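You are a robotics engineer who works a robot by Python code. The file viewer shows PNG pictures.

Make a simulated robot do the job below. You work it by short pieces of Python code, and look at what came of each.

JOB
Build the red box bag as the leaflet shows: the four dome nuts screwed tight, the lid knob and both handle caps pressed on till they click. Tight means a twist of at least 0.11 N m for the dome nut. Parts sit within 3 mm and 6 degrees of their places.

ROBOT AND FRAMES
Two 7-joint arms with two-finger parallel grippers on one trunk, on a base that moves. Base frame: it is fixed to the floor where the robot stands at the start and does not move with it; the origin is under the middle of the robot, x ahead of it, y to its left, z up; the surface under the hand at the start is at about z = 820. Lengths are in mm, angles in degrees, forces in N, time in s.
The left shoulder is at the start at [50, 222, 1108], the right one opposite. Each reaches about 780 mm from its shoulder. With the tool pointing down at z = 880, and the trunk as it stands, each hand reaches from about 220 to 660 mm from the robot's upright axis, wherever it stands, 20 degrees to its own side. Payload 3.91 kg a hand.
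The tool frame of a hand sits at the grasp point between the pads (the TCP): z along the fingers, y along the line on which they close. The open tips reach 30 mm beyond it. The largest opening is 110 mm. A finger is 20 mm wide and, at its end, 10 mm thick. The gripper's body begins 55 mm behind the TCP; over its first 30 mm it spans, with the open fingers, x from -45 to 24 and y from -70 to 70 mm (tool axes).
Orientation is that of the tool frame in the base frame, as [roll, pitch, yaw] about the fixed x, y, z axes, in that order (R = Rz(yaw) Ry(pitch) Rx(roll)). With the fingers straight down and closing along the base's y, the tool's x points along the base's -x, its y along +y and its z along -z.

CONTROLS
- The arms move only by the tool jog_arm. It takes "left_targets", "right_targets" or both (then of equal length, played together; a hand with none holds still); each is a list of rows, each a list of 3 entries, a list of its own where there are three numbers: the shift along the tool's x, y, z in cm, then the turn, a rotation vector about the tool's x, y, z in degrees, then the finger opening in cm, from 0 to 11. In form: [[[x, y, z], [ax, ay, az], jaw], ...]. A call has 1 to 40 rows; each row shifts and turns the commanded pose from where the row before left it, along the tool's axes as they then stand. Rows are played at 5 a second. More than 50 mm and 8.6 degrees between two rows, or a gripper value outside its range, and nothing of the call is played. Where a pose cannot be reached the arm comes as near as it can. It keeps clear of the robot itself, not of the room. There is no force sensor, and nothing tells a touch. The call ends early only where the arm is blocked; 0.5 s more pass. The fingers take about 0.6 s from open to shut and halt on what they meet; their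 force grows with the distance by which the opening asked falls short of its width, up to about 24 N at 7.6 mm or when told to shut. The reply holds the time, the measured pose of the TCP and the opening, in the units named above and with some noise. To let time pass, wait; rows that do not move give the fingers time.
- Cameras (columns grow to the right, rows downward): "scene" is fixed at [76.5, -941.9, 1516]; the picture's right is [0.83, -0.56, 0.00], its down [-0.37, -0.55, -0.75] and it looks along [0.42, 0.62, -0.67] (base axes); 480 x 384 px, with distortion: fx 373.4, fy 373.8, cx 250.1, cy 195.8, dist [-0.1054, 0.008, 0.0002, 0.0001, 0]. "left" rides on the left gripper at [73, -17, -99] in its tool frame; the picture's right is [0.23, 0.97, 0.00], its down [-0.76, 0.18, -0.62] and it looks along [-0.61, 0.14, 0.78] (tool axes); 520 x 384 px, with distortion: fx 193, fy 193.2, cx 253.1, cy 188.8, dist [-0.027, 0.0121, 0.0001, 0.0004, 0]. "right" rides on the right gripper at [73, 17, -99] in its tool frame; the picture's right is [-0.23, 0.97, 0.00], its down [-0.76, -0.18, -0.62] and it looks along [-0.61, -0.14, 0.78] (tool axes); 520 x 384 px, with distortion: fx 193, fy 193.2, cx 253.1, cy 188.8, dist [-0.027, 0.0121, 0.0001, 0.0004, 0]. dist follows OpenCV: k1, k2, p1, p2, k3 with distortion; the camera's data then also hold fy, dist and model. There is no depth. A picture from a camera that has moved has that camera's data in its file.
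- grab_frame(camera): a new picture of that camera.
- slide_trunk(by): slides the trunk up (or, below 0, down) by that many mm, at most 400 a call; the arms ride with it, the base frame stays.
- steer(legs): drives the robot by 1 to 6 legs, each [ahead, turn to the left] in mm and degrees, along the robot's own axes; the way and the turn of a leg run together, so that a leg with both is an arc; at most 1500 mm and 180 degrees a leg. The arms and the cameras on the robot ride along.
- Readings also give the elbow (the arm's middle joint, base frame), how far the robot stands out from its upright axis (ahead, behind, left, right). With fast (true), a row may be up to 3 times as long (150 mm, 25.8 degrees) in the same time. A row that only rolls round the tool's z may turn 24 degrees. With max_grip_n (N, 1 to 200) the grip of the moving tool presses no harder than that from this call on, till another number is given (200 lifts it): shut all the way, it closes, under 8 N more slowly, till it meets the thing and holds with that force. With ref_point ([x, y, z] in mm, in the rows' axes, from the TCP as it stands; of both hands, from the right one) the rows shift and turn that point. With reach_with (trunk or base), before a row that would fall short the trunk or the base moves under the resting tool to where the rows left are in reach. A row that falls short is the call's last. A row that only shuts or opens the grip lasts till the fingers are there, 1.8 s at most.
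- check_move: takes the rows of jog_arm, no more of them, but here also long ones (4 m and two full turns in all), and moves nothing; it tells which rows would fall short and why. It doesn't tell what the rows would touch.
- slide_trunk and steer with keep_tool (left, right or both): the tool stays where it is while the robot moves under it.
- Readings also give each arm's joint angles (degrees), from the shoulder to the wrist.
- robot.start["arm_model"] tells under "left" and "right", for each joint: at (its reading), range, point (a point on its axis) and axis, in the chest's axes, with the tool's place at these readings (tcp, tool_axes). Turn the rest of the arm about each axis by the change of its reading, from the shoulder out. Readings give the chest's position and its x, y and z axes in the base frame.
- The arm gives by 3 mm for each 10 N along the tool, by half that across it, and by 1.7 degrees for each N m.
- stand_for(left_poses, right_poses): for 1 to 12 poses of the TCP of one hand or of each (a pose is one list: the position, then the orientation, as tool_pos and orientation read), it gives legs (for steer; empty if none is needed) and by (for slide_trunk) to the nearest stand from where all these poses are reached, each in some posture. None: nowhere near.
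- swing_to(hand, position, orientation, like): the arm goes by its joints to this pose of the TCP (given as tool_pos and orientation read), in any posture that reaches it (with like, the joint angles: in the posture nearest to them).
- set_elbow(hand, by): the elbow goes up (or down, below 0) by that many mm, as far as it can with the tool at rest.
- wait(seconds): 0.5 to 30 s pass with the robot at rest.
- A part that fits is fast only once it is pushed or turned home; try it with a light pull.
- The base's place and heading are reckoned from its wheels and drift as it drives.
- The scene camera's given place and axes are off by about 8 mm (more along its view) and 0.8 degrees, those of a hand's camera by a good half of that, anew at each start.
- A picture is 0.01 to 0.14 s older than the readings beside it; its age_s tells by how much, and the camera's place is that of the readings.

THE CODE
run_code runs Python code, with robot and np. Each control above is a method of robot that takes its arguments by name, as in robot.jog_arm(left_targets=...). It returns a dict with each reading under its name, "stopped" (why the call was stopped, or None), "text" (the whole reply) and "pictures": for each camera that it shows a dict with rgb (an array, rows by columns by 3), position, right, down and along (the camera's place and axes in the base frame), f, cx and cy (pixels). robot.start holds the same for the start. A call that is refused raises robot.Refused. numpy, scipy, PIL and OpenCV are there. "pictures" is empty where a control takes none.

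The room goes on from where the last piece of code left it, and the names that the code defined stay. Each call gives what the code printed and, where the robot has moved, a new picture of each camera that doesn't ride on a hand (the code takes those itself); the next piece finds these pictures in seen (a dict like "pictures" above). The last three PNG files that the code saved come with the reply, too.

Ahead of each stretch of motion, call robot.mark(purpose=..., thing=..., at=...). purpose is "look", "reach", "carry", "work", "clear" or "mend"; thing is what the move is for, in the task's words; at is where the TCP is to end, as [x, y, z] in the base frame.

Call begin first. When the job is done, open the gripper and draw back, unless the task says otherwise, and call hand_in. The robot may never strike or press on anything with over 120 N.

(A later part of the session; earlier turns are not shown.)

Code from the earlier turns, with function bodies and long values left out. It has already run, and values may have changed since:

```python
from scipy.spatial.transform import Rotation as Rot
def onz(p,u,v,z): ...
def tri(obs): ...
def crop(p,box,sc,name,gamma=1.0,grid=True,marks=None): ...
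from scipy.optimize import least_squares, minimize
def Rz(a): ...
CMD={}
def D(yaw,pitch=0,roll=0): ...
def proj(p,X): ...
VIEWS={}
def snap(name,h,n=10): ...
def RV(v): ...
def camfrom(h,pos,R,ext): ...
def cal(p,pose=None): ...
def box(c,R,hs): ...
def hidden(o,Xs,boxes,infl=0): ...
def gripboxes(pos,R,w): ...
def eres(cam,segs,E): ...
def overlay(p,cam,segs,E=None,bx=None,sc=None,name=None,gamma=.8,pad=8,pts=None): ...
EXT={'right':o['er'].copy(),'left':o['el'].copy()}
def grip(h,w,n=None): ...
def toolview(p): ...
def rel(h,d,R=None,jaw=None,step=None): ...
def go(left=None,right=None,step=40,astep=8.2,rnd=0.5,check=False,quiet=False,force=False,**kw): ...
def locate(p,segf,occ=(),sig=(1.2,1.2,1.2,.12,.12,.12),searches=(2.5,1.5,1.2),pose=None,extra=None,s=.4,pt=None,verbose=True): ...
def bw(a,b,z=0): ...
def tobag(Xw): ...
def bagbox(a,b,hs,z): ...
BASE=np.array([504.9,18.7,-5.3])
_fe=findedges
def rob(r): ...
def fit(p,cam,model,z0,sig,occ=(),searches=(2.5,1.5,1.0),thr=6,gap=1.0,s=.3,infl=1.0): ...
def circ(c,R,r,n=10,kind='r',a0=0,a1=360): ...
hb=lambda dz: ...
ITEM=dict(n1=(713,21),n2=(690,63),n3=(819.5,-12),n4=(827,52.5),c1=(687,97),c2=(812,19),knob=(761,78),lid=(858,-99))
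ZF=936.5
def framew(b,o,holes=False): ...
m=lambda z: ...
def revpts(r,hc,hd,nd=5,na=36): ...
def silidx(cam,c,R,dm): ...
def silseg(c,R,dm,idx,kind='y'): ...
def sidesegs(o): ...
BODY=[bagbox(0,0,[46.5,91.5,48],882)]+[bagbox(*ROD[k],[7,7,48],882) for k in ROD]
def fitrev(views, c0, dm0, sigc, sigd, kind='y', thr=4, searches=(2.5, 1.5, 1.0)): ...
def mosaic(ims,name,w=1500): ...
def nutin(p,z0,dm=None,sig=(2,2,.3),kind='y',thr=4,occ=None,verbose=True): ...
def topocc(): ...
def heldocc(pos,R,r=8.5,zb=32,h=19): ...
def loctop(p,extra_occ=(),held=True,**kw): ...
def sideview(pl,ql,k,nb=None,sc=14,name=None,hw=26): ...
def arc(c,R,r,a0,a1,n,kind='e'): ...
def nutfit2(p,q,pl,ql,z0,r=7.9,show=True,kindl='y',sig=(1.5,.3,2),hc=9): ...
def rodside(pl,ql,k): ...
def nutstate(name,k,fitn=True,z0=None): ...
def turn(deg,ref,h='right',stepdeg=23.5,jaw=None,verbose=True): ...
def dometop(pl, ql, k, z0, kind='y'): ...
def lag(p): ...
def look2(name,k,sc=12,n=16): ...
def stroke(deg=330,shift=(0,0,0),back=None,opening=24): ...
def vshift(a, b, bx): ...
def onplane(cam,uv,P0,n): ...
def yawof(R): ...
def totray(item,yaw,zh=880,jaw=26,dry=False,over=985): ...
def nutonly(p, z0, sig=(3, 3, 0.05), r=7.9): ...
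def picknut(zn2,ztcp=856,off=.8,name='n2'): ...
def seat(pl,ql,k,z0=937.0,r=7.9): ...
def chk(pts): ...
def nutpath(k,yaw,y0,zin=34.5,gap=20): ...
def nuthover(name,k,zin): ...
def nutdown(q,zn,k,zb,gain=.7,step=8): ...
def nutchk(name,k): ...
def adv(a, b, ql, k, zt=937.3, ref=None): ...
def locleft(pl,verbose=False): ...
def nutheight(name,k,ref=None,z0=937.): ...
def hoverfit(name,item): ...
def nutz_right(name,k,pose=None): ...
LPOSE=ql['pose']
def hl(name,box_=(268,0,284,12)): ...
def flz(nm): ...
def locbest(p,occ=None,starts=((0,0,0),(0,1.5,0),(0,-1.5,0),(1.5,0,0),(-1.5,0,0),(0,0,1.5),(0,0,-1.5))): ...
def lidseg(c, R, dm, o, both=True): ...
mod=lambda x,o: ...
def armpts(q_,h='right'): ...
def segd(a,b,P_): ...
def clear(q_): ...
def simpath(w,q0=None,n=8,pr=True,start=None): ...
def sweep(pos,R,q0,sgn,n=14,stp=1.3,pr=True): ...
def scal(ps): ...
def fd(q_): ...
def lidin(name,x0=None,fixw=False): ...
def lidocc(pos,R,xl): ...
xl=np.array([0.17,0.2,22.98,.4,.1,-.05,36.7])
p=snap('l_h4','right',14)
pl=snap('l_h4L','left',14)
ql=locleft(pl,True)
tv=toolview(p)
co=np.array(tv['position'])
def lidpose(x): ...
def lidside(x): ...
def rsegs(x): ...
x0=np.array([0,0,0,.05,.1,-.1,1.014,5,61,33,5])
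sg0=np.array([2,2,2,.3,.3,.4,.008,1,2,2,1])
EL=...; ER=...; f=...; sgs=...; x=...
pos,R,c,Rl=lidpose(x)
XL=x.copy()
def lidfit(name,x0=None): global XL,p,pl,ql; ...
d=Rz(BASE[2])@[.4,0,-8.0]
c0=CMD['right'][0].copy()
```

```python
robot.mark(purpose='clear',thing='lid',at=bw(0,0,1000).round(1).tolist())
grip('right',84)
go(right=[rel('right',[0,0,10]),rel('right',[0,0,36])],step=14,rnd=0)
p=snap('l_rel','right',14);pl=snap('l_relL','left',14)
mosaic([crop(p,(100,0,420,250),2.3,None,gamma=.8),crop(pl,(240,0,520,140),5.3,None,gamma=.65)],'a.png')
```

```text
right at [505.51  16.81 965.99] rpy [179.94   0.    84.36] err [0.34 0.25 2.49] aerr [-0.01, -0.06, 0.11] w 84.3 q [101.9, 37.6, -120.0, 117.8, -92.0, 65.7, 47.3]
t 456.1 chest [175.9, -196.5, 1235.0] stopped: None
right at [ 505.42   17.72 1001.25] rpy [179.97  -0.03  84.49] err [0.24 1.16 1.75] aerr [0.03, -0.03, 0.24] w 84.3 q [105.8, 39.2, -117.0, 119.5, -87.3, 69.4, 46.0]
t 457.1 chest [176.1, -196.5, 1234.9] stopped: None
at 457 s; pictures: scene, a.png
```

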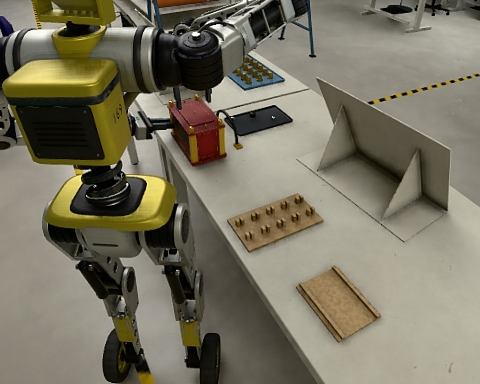

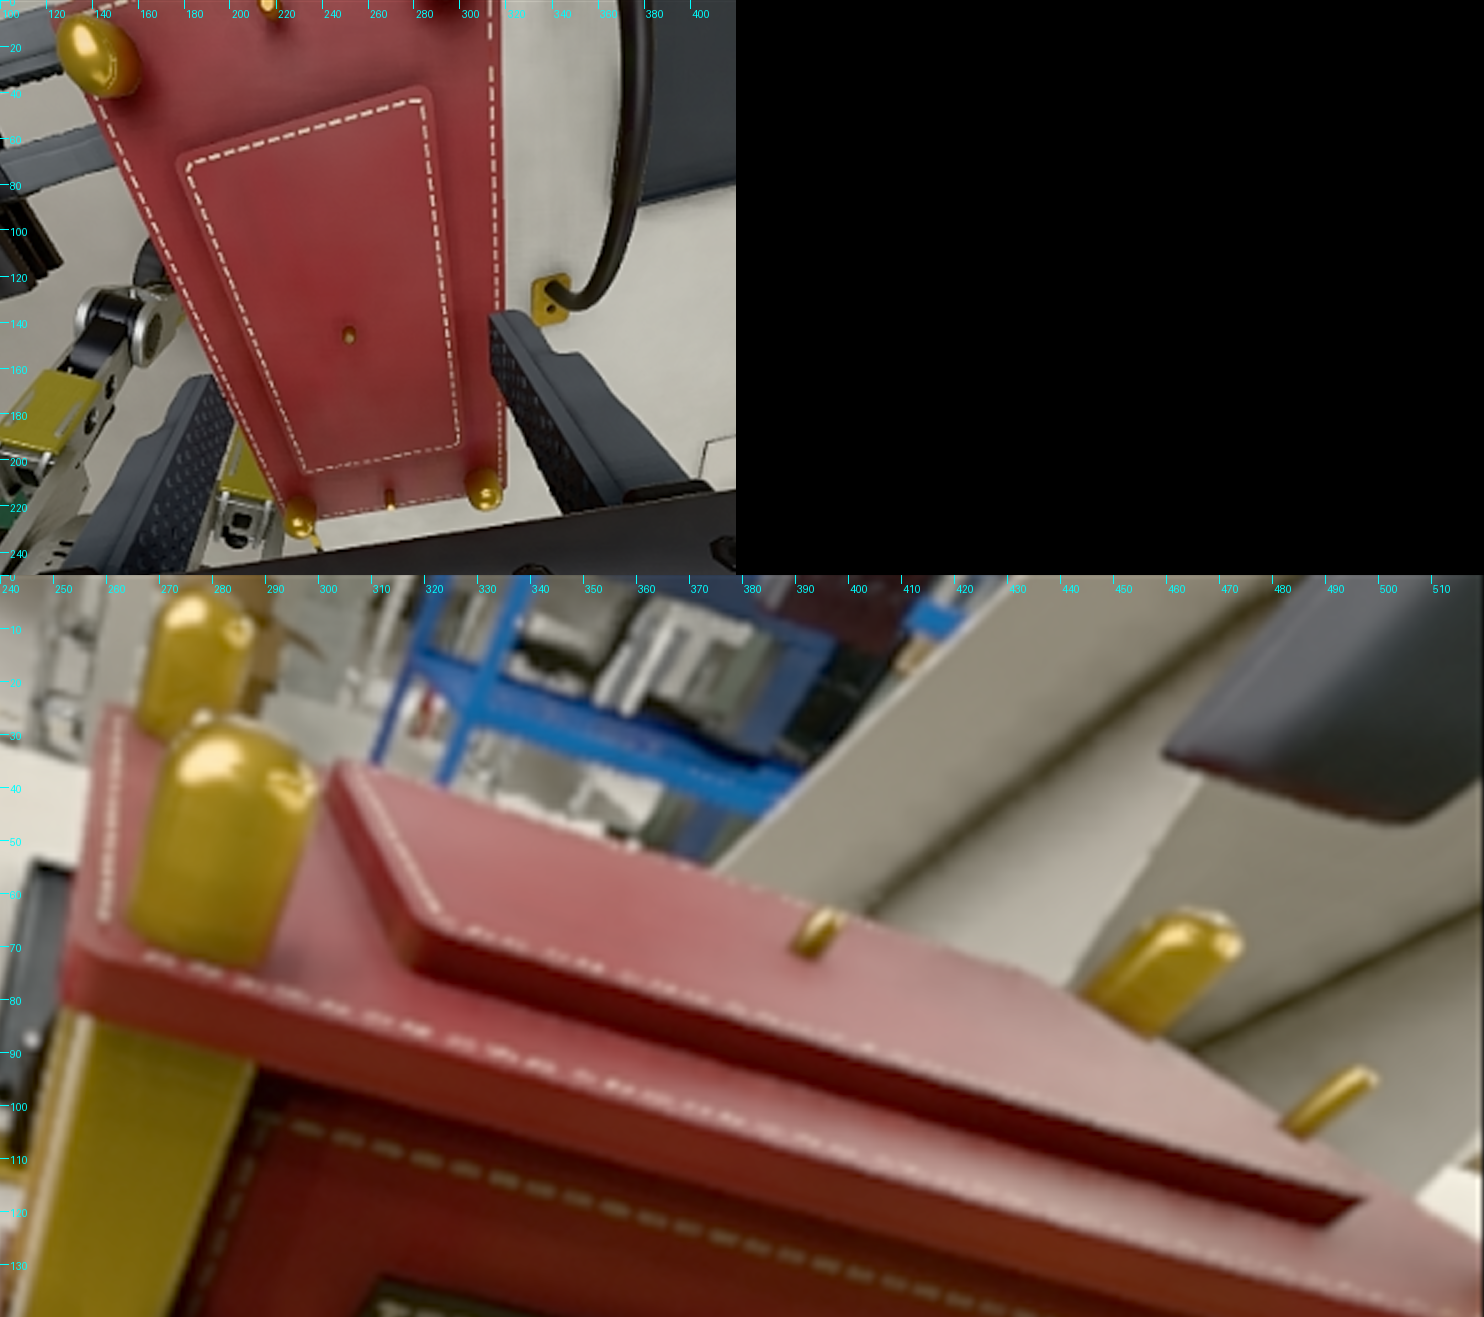

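```python
LIDBOX=bagbox(0,0,[38.5,66.5,2.6],ZF+2.5)
def locleft2(pl,extra=(),verbose=False):
    return locate(pl,sidesegs,[(c,R,h-2.0) for c,R,h in BODY]+topocc()+[bagbox(0,0,[38.5,66.5,6],ZF-1)]+list(extra),sig=(2,2,2,.5,.5,.8),searches=(4,2,1.2),pose=LPOSE,verbose=verbose)
ql=locleft2(pl,verbose=True);q5=locleft(VIEWS['l_h5L'],True)
def lidside2(x):
    c=bw(*x[:3]);Rl=RV(x[3:6])@Rz(BASE[2]+90);hx,hy,th=65.8,37.9,4.96;L=lambda *a:c+Rl@np.array(a,float)
    return [(L(hx-6,hy,-th),L(-hx+6,hy,-th),'e'),(L(hx-6,hy,0),L(-hx+6,hy,0),'e'),(L(hx-6,-hy,0),L(-hx+40,-hy,0),'r'),(L(hx,hy-6,-th),L(hx,-hy+6,-th),'e'),(L(hx,hy-6,0),L(hx,-hy+6,0),'e'),(L(-hx+1.5,hy-.5,-.7),L(-hx+1.5,hy-.5,-th+.5),'e')]
x,E,st=fit(pl,ql,lidside2,[0,0,941.5,0,0,0],[1,1,2,1,1,1],topocc(),searches=(3,2,1.2),thr=4);print(x.round(2),st)
sg=lidside2(x)+[(bw(0,0,941.5),bw(0,0,947.5),'e'),(bw(0,-90,ZF),bw(0,-90,952),'e'),(bw(0,90,ZF),bw(0,90,952),'e')]
mosaic([overlay(pl,ql,sg,E,(240,0,520,140),5.3,None,gamma=.65),overlay(pl,ql,sg[-3:],None,(380,55,410,80),16,None,gamma=.7),overlay(pl,ql,sg[-3:],None,(475,85,510,112),15,None,gamma=.7)],'a.png')
```

```text
loc left pose-cmd [-2.07  2.59 -0.24] [0.09 0.25 0.25] n 349 med 0.1 bias 0.14 sd [0.15 0.05 0.08 0.03 0.06 0.05 0.04]
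loc left pose-cmd [-2.62  2.76 -0.11] [ 0.14 -0.28  0.42] n 438 med 0.15 bias 0.42 sd [0.15 0.04 0.06 0.03 0.03 0.05 0.03]
[  1.05  -0.03 941.06  -0.11  -0.03  -0.02] (478, 0.1)
at 457 s; pictures: a.png
```

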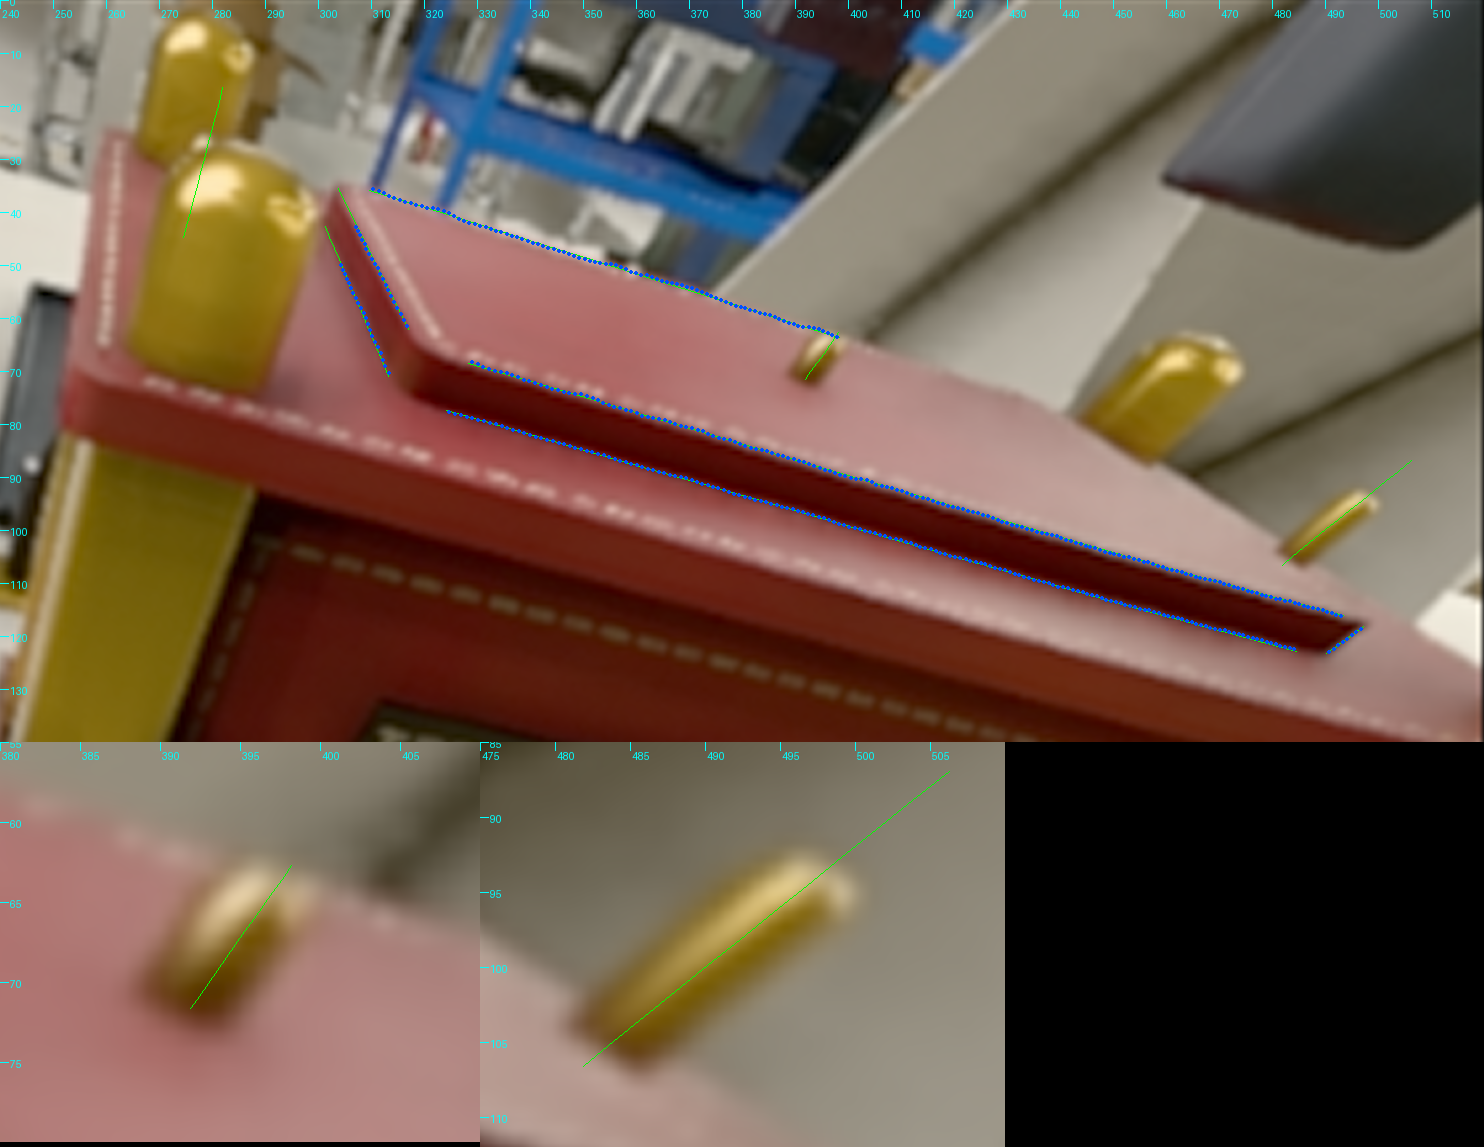

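```python
print(ITEM)
ims=[]
for it in ('knob','c1','c2'):
    if it not in ITEM: continue
    cands=[];X_=np.array([*ITEM[it][:2],829.])
    for k,v in VIEWS.items():
        if 'meas' not in v or v['h']!='right': continue
        vv=cal(v,v['meas']);d=X_-vv['position']
        if d@vv['along']<=20: continue
        u=proj(vv,[X_])[0]
        if 15<u[0]<505 and 12<u[1]<225 and not hidden(vv['position'],np.array([X_]),gripboxes(*v['meas'],v['w']),4)[0]: cands.append((round(np.linalg.norm(d)),k,u.round()))
    cands.sort(key=lambda a:a[0]);print(it,[(a[0],a[1]) for a in cands[:8]])
    for d,k,u in cands[:5]:
        hw=22 if it=='knob' else 16;ims.append(crop(VIEWS[k],(u[0]-hw,u[1]-hw,u[0]+hw,u[1]+hw),148/hw,None,gamma=.5 if it=='knob' else .8))
mosaic(ims,'a.png')
```

```text
{'n1': (np.float64(712.9796634807731), np.float64(21.491641390086)), 'n2': (np.float64(689.6286891561712), np.float64(62.768955726873614)), 'n3': (np.float64(819.987838341938), np.float64(-12.343053869887443)), 'n4': (827.0, 52.0), 'c1': (686.5, 98), 'c2': (810, 20), 'knob': (760, 77.6), 'lid': (858, -99)}
Traceback (most recent call last):
  File "code237", line 11, in <module>
    if 15<u[0]<505 and 12<u[1]<225 and not hidden(vv['position'],np.array([X_]),gripboxes(*v['meas'],v['w']),4)[0]: cands.append((round(np.linalg.norm(d)),k,u.round()))
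                                                                                                     ~^^^^^
KeyError: 'w'
at 457 s; pictures: none, as the robot has not moved
```

```python
ims=[];CAND={}
for it in ('knob','c1','c2'):
    cands=[];X_=np.array([*ITEM[it][:2],829.])
    for k,v in VIEWS.items():
        if 'meas' not in v or 'w' not in v or v['h']!='right': continue
        vv=cal(v,v['meas']);d=X_-vv['position']
        if d@vv['along']<=20: continue
        u=proj(vv,[X_])[0]
        if 15<u[0]<505 and 12<u[1]<225 and not hidden(vv['position'],np.array([X_]),gripboxes(*v['meas'],v['w']),4)[0]: cands.append((round(np.linalg.norm(d)),k,u.round()))
    cands.sort(key=lambda a:a[0]);print(it,[(a[0],a[1]) for a in cands[:8]]);CAND[it]=cands
    for d,k,u in cands[:5]:
        hw=22 if it=='knob' else 16;ims.append(crop(VIEWS[k],(u[0]-hw,u[1]-hw,u[0]+hw,u[1]+hw),148/hw,None,gamma=.5 if it=='knob' else .8))
mosaic(ims,'a.png')
```

```text
knob [(126, 'n4_o'), (126, 'n4_s'), (144, 'n4_h'), (147, 'n3_s'), (166, 'n3_h'), (210, 'n1_h'), (326, 'n4_f'), (328, 'n4_e')]
c1 [(259, 'n4_t2'), (261, 'n4_t5'), (261, 'n4_t6'), (262, 'n4_t3'), (262, 'n4_t4'), (263, 'n4_t1'), (286, 'n4_f'), (288, 'n4_e')]
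c2 [(128, 'n3_s'), (136, 'n4_o'), (136, 'n4_s'), (150, 'n3_h'), (154, 'n4_h'), (358, 'n4_f'), (360, 'n4_e'), (361, 'n4_d')]
at 457 s; pictures: a.png
```

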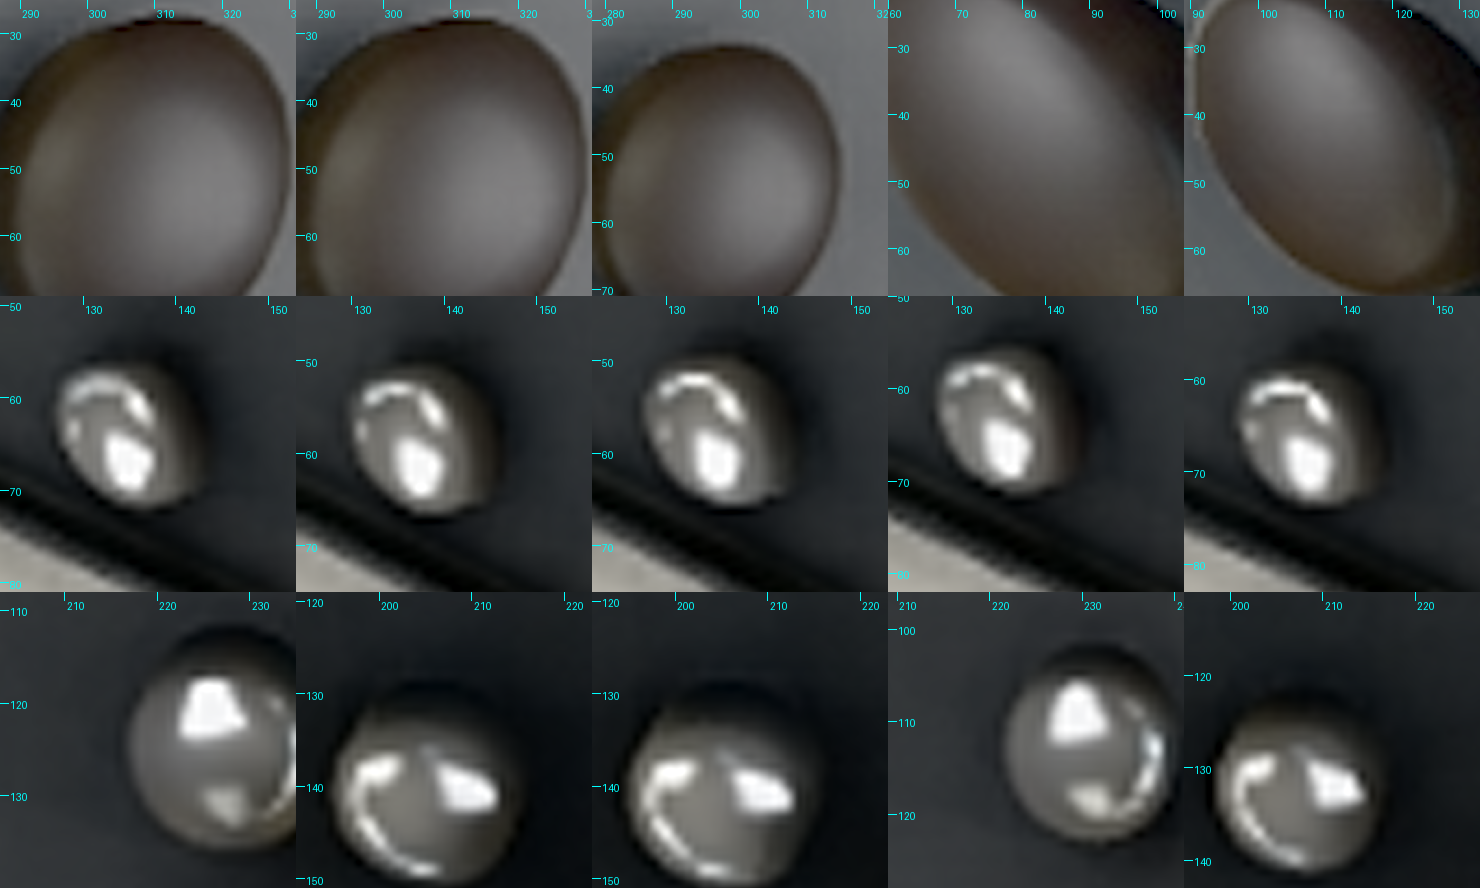

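```python
def vw(k): v=VIEWS[k];return v,cal(v,((v['meas'][0]+v['cmd'][0])/2,v['meas'][1])),0,gripboxes(*v['meas'],v['w'])
xk,imk=fitrev([vw(k) for k in ('n4_s','n4_h','n3_s','n3_h','n1_h','n4_f')],[[760,77.6,821.8]],[10.8,12,2.5],(3,.5),[1.5,3,2],kind='e',thr=3,searches=(4,3,2,1.2))
xc,imc=fitrev([vw(k) for k in ('n3_s','n4_s','n3_h','n4_h','n4_f')],[[809,21,821.8]],[7,5,4],(3,.5),[1,2,2],kind='e',thr=3,searches=(4,3,2,1.2))
mosaic([a.resize((a.width*300//a.height,300)) for a in imk+imc],'a.png')
```

```text
[761.6   76.72 818.08  10.4   11.28  13.96] [104, 64, 146, 122, 54, 59] 0.35
[809.52  20.62 823.86   5.22   6.43   4.  ] [40, 31, 21, 31, 26] 0.45
at 457 s; pictures: a.png
```

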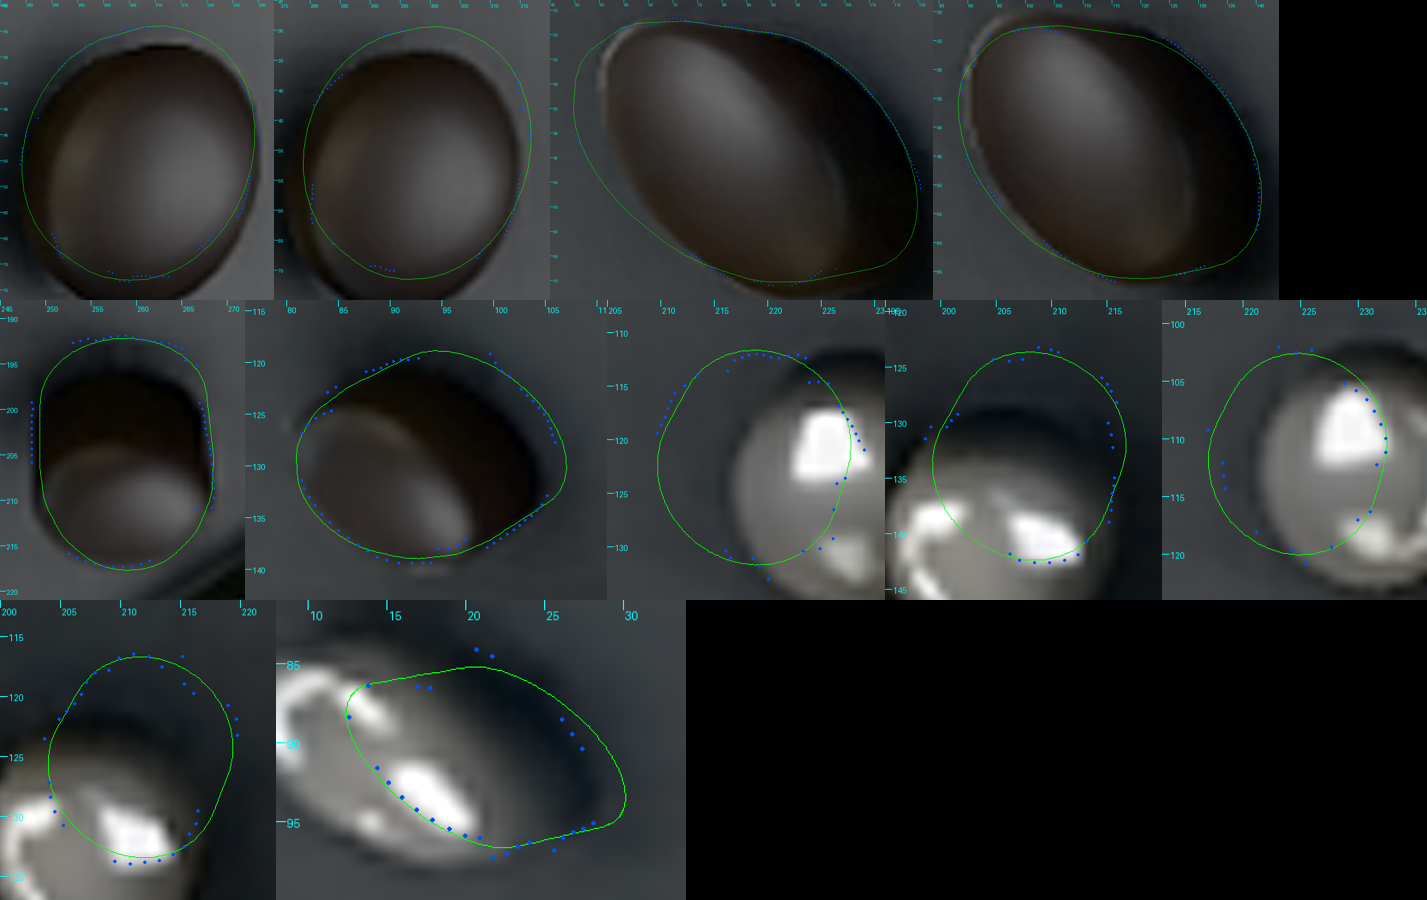

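```python
C_=lambda k:vw(k)[1]
Xk,ek=tri([(C_('n4_s'),309.5,51.5),(C_('n3_h'),110.5,45),(C_('n1_h'),258,211),(C_('n4_f'),90,130.5)]);print(Xk.round(1),np.round(ek,1))
Xc,ec=tri([(C_('n3_s'),227.5,125.5),(C_('n4_s'),204.5,141.5),(C_('n3_h'),230.5,113.5),(C_('n4_h'),206.5,133.3),(C_('n4_f'),14.5,91)]);print(Xc.round(1),np.round(ec,1))
def drum(c,r,h,rb=None): return circ(np.array([c[0],c[1],c[2]]),np.eye(3),r,20,'e')+circ(np.array([c[0],c[1],c[2]-h]),np.eye(3),rb or r,20,'e')
ims=[]
for k in ('n4_s','n4_h','n3_s','n3_h','n1_h','n4_f'):
    I=overlay(VIEWS[k],C_(k),drum(Xk,11,Xk[2]-821.8,10),None,None,10,None,gamma=.5,pad=7);ims.append(I.resize((I.width*300//I.height,300)))
for k in ('n3_s','n4_s','n3_h','n4_h','n4_f'):
    I=overlay(VIEWS[k],C_(k),drum(Xc,6.8,Xc[2]-821.8),None,None,10,None,gamma=.6,pad=7);ims.append(I.resize((I.width*300//I.height,300)))
mosaic(ims,'a.png')
```

```text
[762.5  76.5 834.3] [0.6 0.4 1.3 1.4]
[814.1  18.2 830.5] [0.6 0.1 0.9 1.5 1.2]
at 457 s; pictures: a.png
```

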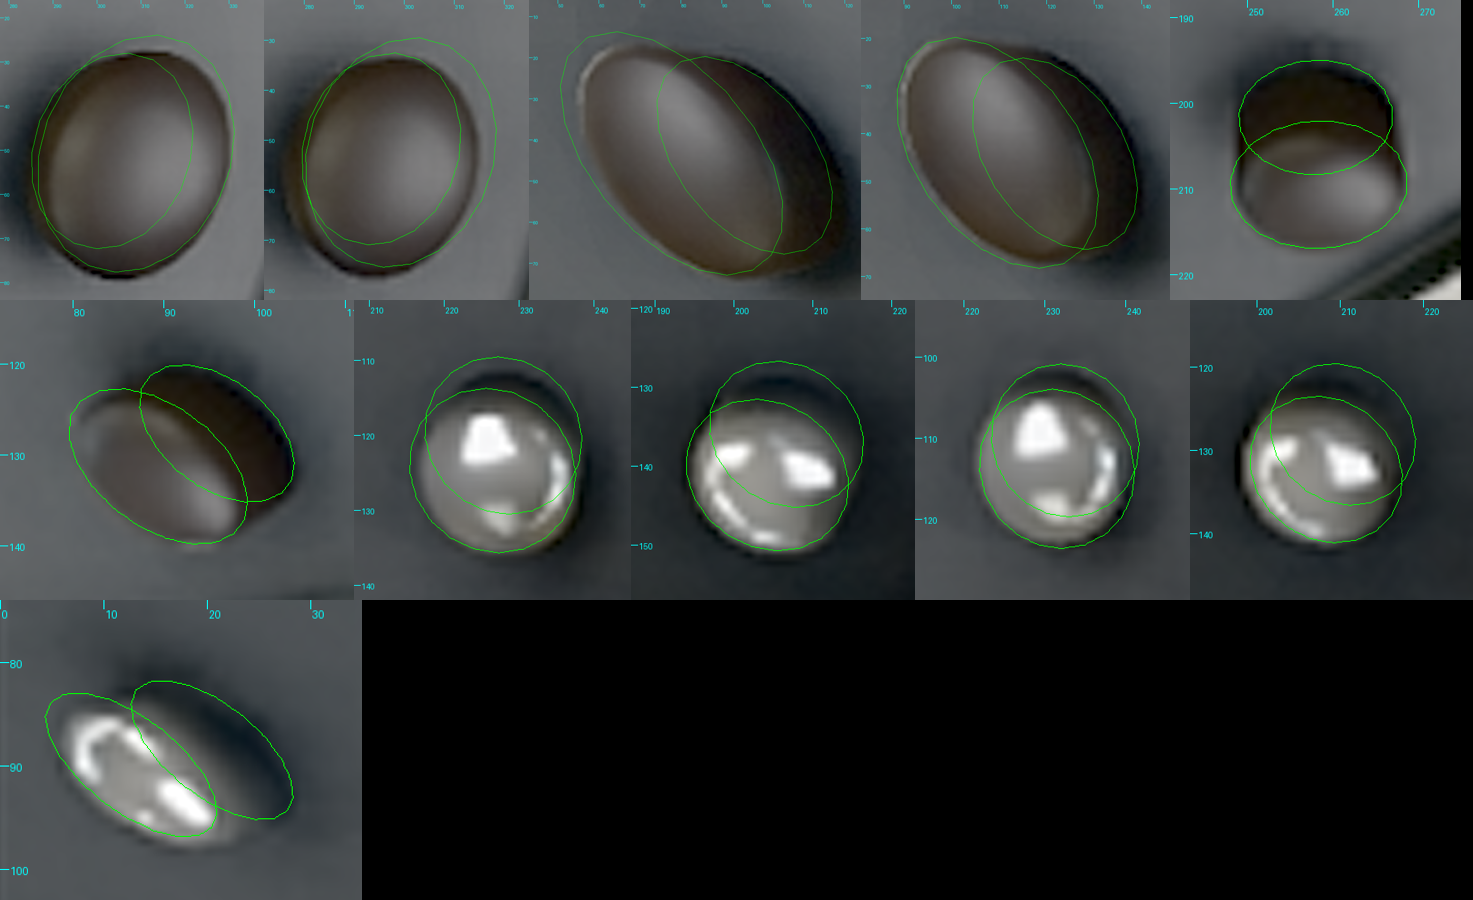

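```python
ITEM['knob']=(762.8,76.5);ITEM['c2']=(814.3,18.2)
c=CMD['right'][0].copy();t=np.array([762.8,76.5,876.]);f=lambda a:c[:2]+(t[:2]-c[:2])*a
w=[(np.r_[f(.25),1000],D(98),66),(np.r_[f(.55),980],D(114),46),(np.r_[f(.95),920],D(131),34,32),(t,D(135),34,22)]
simpath(w+[(t-[0,0,21],D(135))])
robot.mark(purpose='reach',thing='lid knob',at=[762.8,76.5,855.5])
go(right=w)
p=snap('k_h','right',14);q=cal(p,((p['meas'][0]+p['cmd'][0])/2,p['meas'][1]));print(lag(p))
mosaic([overlay(p,q,drum([762.8,76.5,834.3],11,12.5),None,(215,115,290,185),10,None,gamma=.5),crop(p,(60,0,460,260),1.8,None,gamma=.7)],'a.png')
```

```text
[ 570.   32. 1000.] 0.2 [ 105.   43. -117.  109.  -85.   71.   18.] [ 670. -222. 1284.] (230, 227, 321) 227
[647.  50. 980.] 0.3 [ 101.   44. -117.   93.  -83.   70.  -14.] [ 673. -222. 1266.] (214, 205, 294) 205
[750.  74. 920.] 0.0 [  88.   36. -114.   59.  -78.   67.  -56.] [ 661. -180. 1216.] (182, 174, 290) 174
[763.  76. 876.] 0.2 [  81.   31. -113.   48.  -76.   65.  -66.] [ 650. -161. 1185.] (173, 166, 292) 166
[763.  76. 855.] 0.0 [  78.   29. -113.   44.  -76.   63.  -68.] [ 643. -154. 1171.] (172, 166, 292) 166
right at [762.51  78.24 875.74] rpy [-179.96   -0.06  134.94] err [-0.29  1.74 -0.26] aerr [0.01, 0.07, -0.06] w 42.3 q [81.0, 31.3, -112.5, 48.4, -77.1, 64.8, -65.5]
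t 460.0 chest [177.2, -197.0, 1233.6] stopped: None
(array([ 0.03,  0.02, -0.02]), array([-0.16,  1.9 , -0.35]))
at 460 s; pictures: scene, a.png
```

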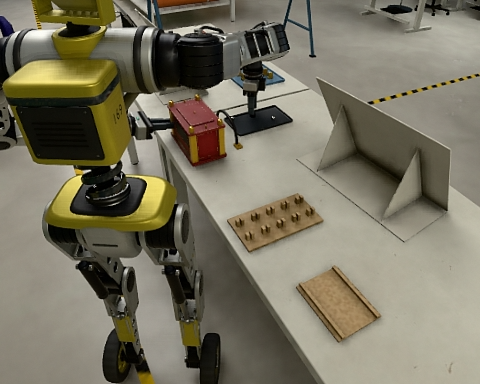

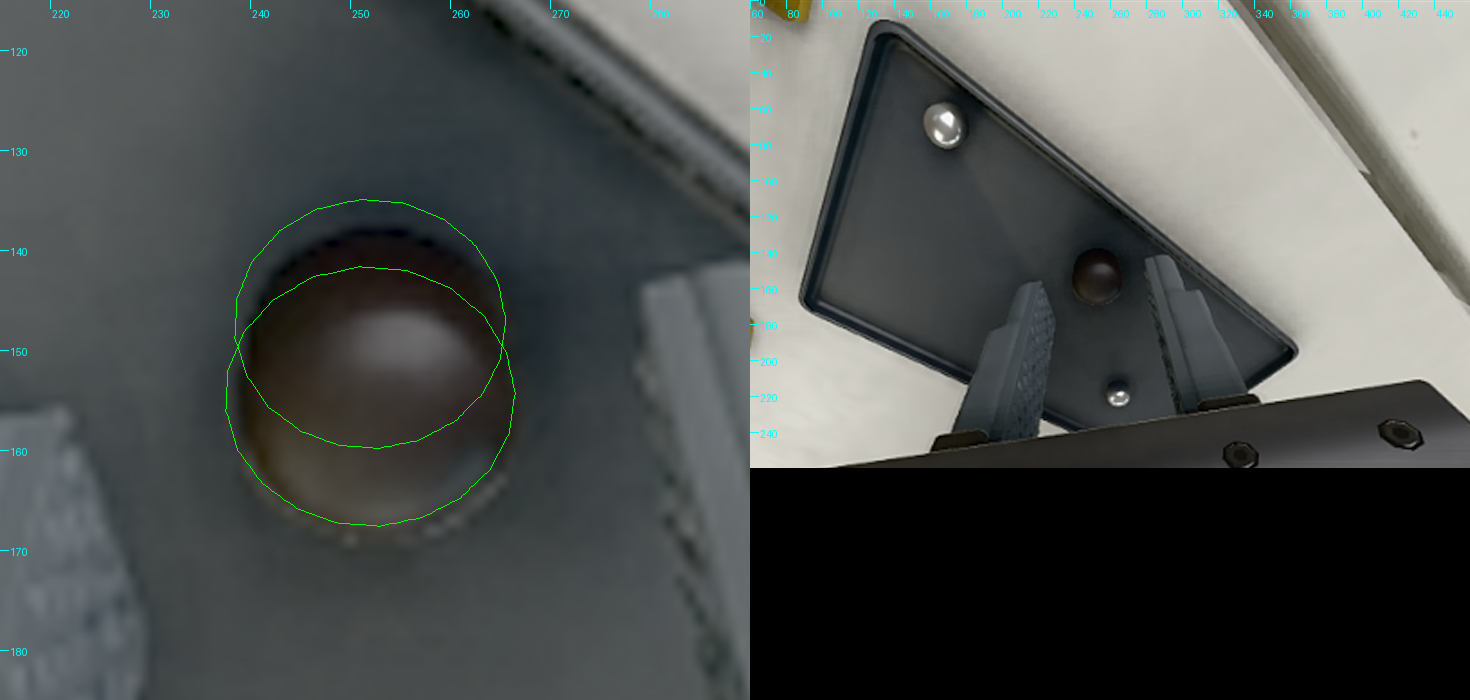

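```python
kt=onz(q,252.3,156.2,834.3);kb=onz(q,252.3,149.6,821.8);print(kt.round(1),kb.round(1))
r1=onz(q,265,116,828);r2=onz(q,290,134,828);print(r1.round(1),r2.round(1))
print('c1',onz(q,168,69.5,828).round(1),'c2',onz(q,264.5,220.5,828).round(1))
for yw in (135,120):
    R_=D(yw);cs=[kt+R_@[a,b,0] for a in (-10,10) for b in (-24.5,24.5)];d=(r2-r1)/np.linalg.norm(r2-r1);nn=np.array([d[1],-d[0],0]);print(yw,[round(float((a-r1)@nn),1) for a in cs])
```

```text
[763.4  75.9 834.3] [763.8  75.3 821.8]
[756.  104.7 828. ] [779.2 103.7 828. ]
c1 [689.2  96.4 828. ] c2 [815.8  16.2 828. ]
135 [53.3, 17.2, 39.7, 3.6]
120 [50.0, 23.7, 33.1, 6.9]
at 460 s; pictures: none, as the robot has not moved
```

```python
t=np.array([763.7,74.7,855.5])
go(right=[(t+[0,0,11],D(127),30),(t,D(124),29)],step=8,rnd=0,max_grip_n=200)
grip('right',0)
p=snap('k_s','right',14);tv=toolview(p);print(lag(p))
Rn=np.diag([1.,-1,-1])
def drumt(z,r=10.6,h=12): return circ(np.array(z,float),Rn,r,20,'e')+circ(np.array(z,float)-[0,0,h],Rn,r,20,'e')
mosaic([overlay(p,tv,drumt([-.5,0,33.8]),None,(215,130,290,200),10,None,gamma=.5)],'a.png')
```

```text
right at [762.36  77.27 855.06] rpy [-179.76   -0.09  124.21] err [-1.34  2.57 -0.44] aerr [-0.06, 0.25, 0.21] w 29.3 q [78.3, 29.6, -112.4, 44.5, -76.3, 63.3, -56.9]
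t 461.5 chest [177.2, -197.0, 1233.6] stopped: None
right at [762.52  77.26 855.05] rpy [-179.76   -0.09  124.19] err [-1.18  2.56 -0.45] aerr [-0.06, 0.25, 0.19] w 20.8 q [78.3, 29.6, -112.4, 44.5, -76.3, 63.3, -56.9]
t 461.8 chest [177.2, -197.0, 1233.6] stopped: None
(array([-0.06,  0.25,  0.19]), array([-1.18,  2.56, -0.45]))
at 462 s; pictures: scene, a.png
```

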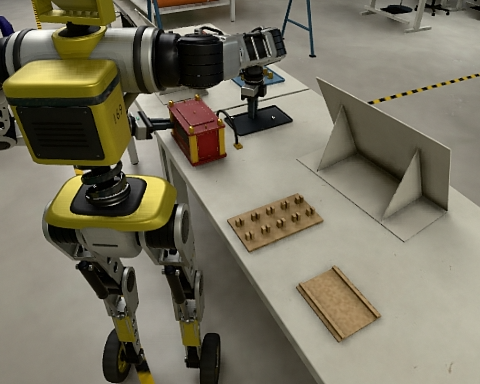

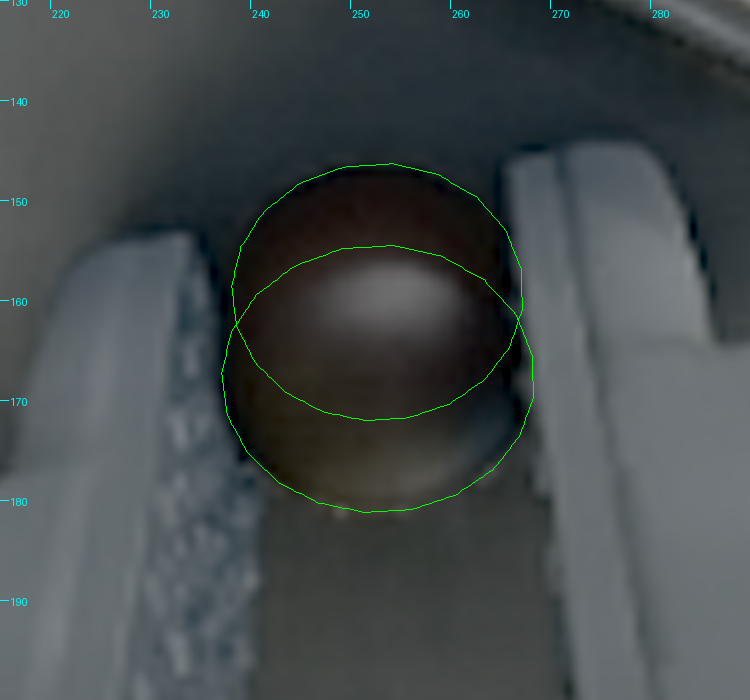

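```python
zk=np.array([-.6,-.2,33.8])
c=CMD['right'][0].copy();t=bw(1.0,0,997)-np.r_[(D(135)@zk)[:2],0]+[0,-1,0];f=lambda a:c[:2]+(t[:2]-c[:2])*a
w=[(np.r_[c[:2],895],D(125),None,25),(np.r_[f(.36),975],D(128),None),(np.r_[f(.78),1008],D(133),None),(t,D(135),None,20)]
robot.mark(purpose='carry',thing='lid knob',at=np.r_[t[:2],975].round(1).tolist())
go(right=w)
p=snap('k_h2','right',16);pl=snap('k_h2L','left',14);print(lag(p))
mosaic([crop(p,(60,0,460,260),1.9,None,gamma=.8),crop(p,(215,120,290,190),9,None,gamma=.6),crop(pl,(300,0,520,130),5,None,gamma=.65)],'a.png')
```

```text
right at [504.61  19.11 996.28] rpy [-179.63   -0.19  134.81] err [-0.9   1.24 -0.72] aerr [-0.13, 0.39, -0.19] w 20.8 q [103.6, 39.1, -115.7, 118.6, -88.3, 70.0, -4.4]
t 464.9 chest [176.3, -197.1, 1235.3] stopped: None
(array([-0.13,  0.39, -0.19]), array([-0.9 ,  1.24, -0.72]))
at 465 s; pictures: scene, a.png
```

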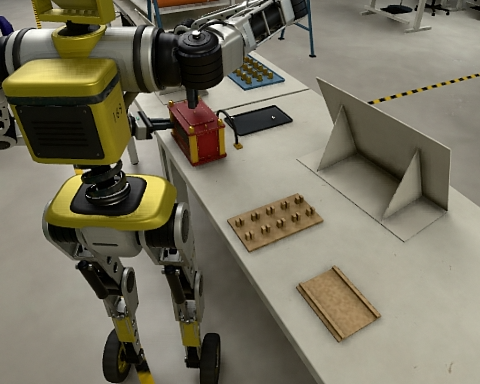

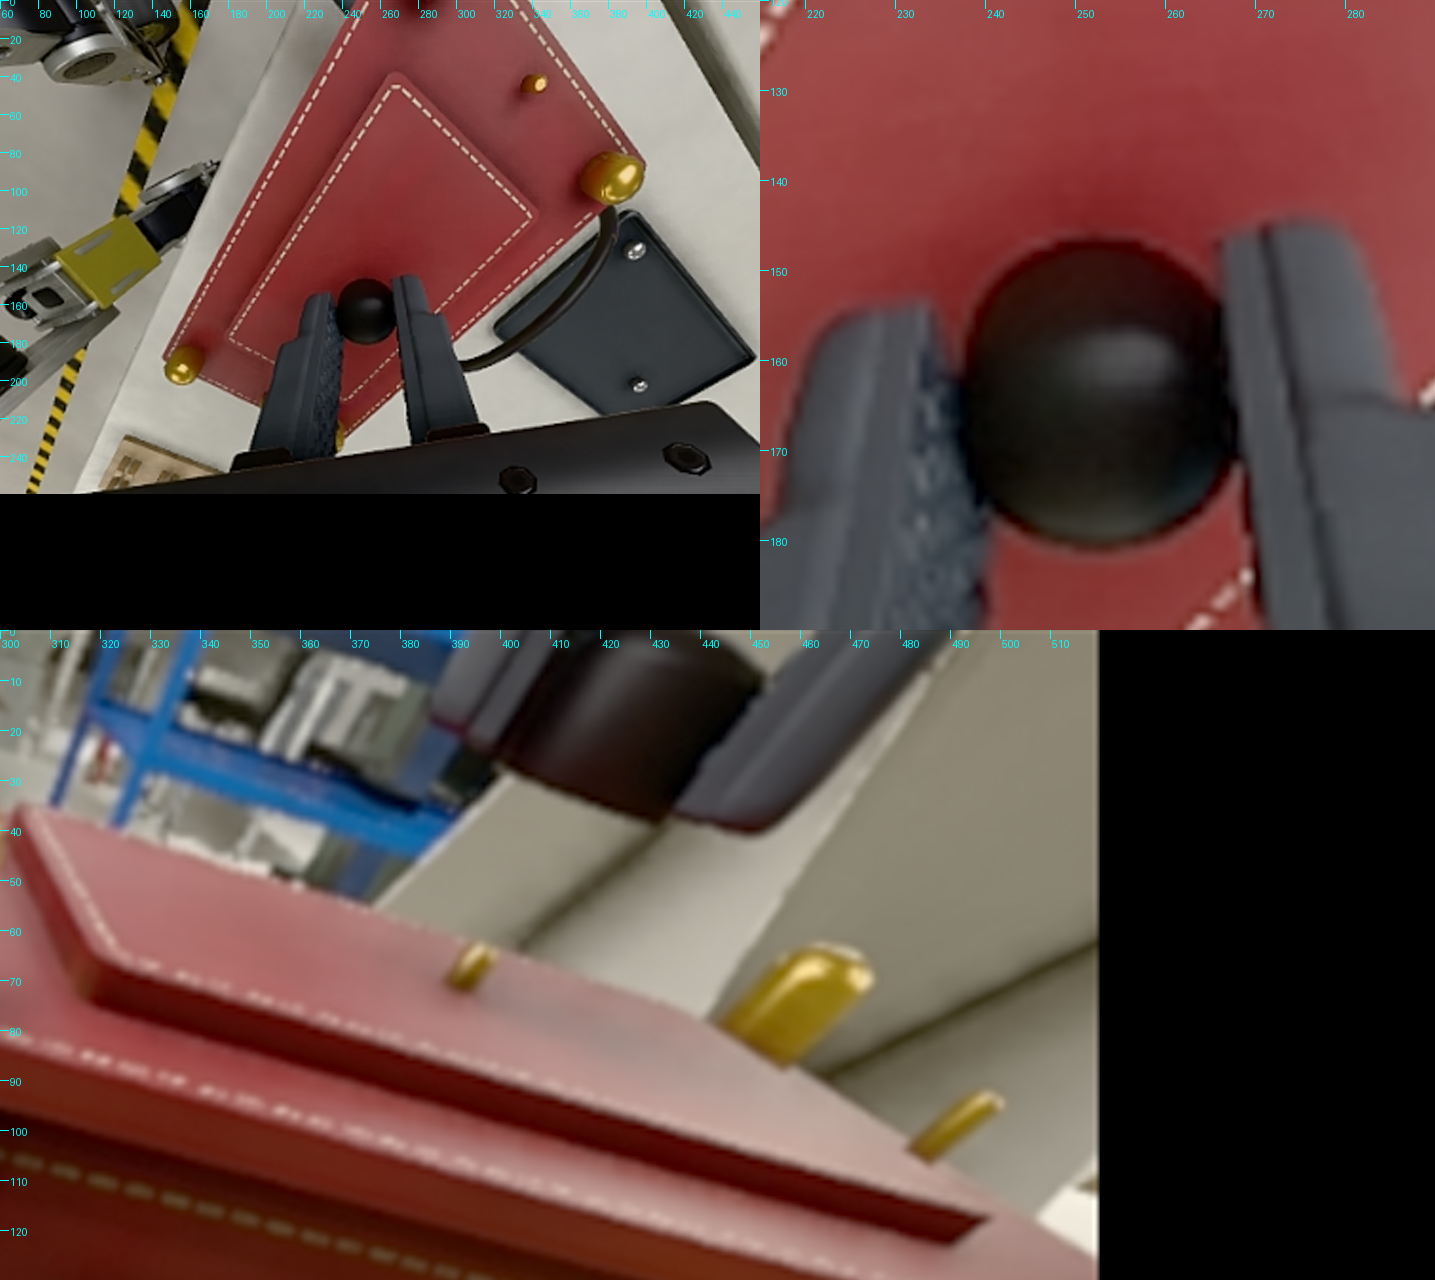

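```python
def outer(o): return [s_ for s_ in framew(BASE,o) if np.abs(tobag((s_[0]+s_[1])/2)[0,:2]/[57,102]).max()>.9]
def loclid(p,occ=(),verbose=True,starts=((0,0,0),(0,1.5,1),(0,-1.5,1),(1.5,0,1),(-1.5,0,1),(0,0,2))):
    best=None
    for dd in starts:
        pos0=(p['cmd'][0]+p['meas'][0]+p['read'][0])/3+np.array(dd,float)
        q=locate(p,outer,topocc()+[LIDBOX]+list(occ),sig=(2,2,2,.15,.15,.4),searches=(3,1.5,1.0),pose=(pos0,p['meas'][1]),verbose=False)
        sc=(np.abs(eres(q,q['sg'],q['E']))<.4).sum()
        if best is None or sc>best[0]: best=(sc,q)
    sc,q=best
    if verbose: print('loclid',sc,len(q['E']),'pose-cmd',(q['pose'][0]-p['cmd'][0]).round(2),np.degrees(Rot.from_matrix(q['pose'][1]@p['meas'][1].T).as_rotvec()).round(2),'bag',tobag(q['pose'][0]).round(2))
    return q
p0=VIEWS['l_rel'];q0=loclid(p0);q=loclid(p,heldocc(*p['meas'],r=11,zb=34,h=14))
def stitch(x,ins=3.0):
    c=bw(x[0],x[1],941.2);R=Rz(BASE[2]+x[2]);a,b=x[3],x[4];L=lambda u,v:c+R@[u,v,0]
    return [(L(-a,-b+4),L(-a,b-4),.5),(L(a,-b+4),L(a,b-4),.5),(L(-a+4,-b),L(a-4,-b),.5),(L(-a+4,b),L(a-4,b),.5)]
ims=[]
for pp,qq in ((p0,q0),(p,q)):
    occ=gripboxes(*qq['pose'],pp['w'])+(heldocc(*qq['pose'],r=11,zb=34,h=14) if pp is p else [])
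    x,E,st=fit(pp,qq,stitch,[.5,0,0,35,63],[2,2,1,1,1],occ,searches=(2.5,1.5,1.0),thr=25);print('lid by stitches',x.round(2),st)
    ims.append(overlay(pp,qq,stitch(x)+qq['sg'],np.r_[E,qq['E']],(110,0,420,250),2.3,None))
st_=[(bw(0,0,941.2),bw(0,0,947.2),'e')]
ims.append(overlay(p0,q0,st_+circ(bw(0,0,946.2),np.eye(3),2,12,'e')+circ(bw(0,0,941.2),np.eye(3),2,12,'e'),None,(240,134,264,158),20,None))
mosaic(ims,'a.png')
```

```text
loclid 114 118 pose-cmd [0.4  0.52 2.99] [0.01 0.01 0.4 ] bag [[   0.9    -1.25 1002.49]]
loclid 183 183 pose-cmd [-1.29  3.95  0.63] [ 0.08 -0.07  0.43] bag [[ -0.9    3.35 997.63]]
lid by stitches [-0.09 -1.73  0.52 35.15 63.46] (334, 0.09)
lid by stitches [-0.    0.11  0.56 34.98 63.08] (329, 0.01)
at 465 s; pictures: a.png
```

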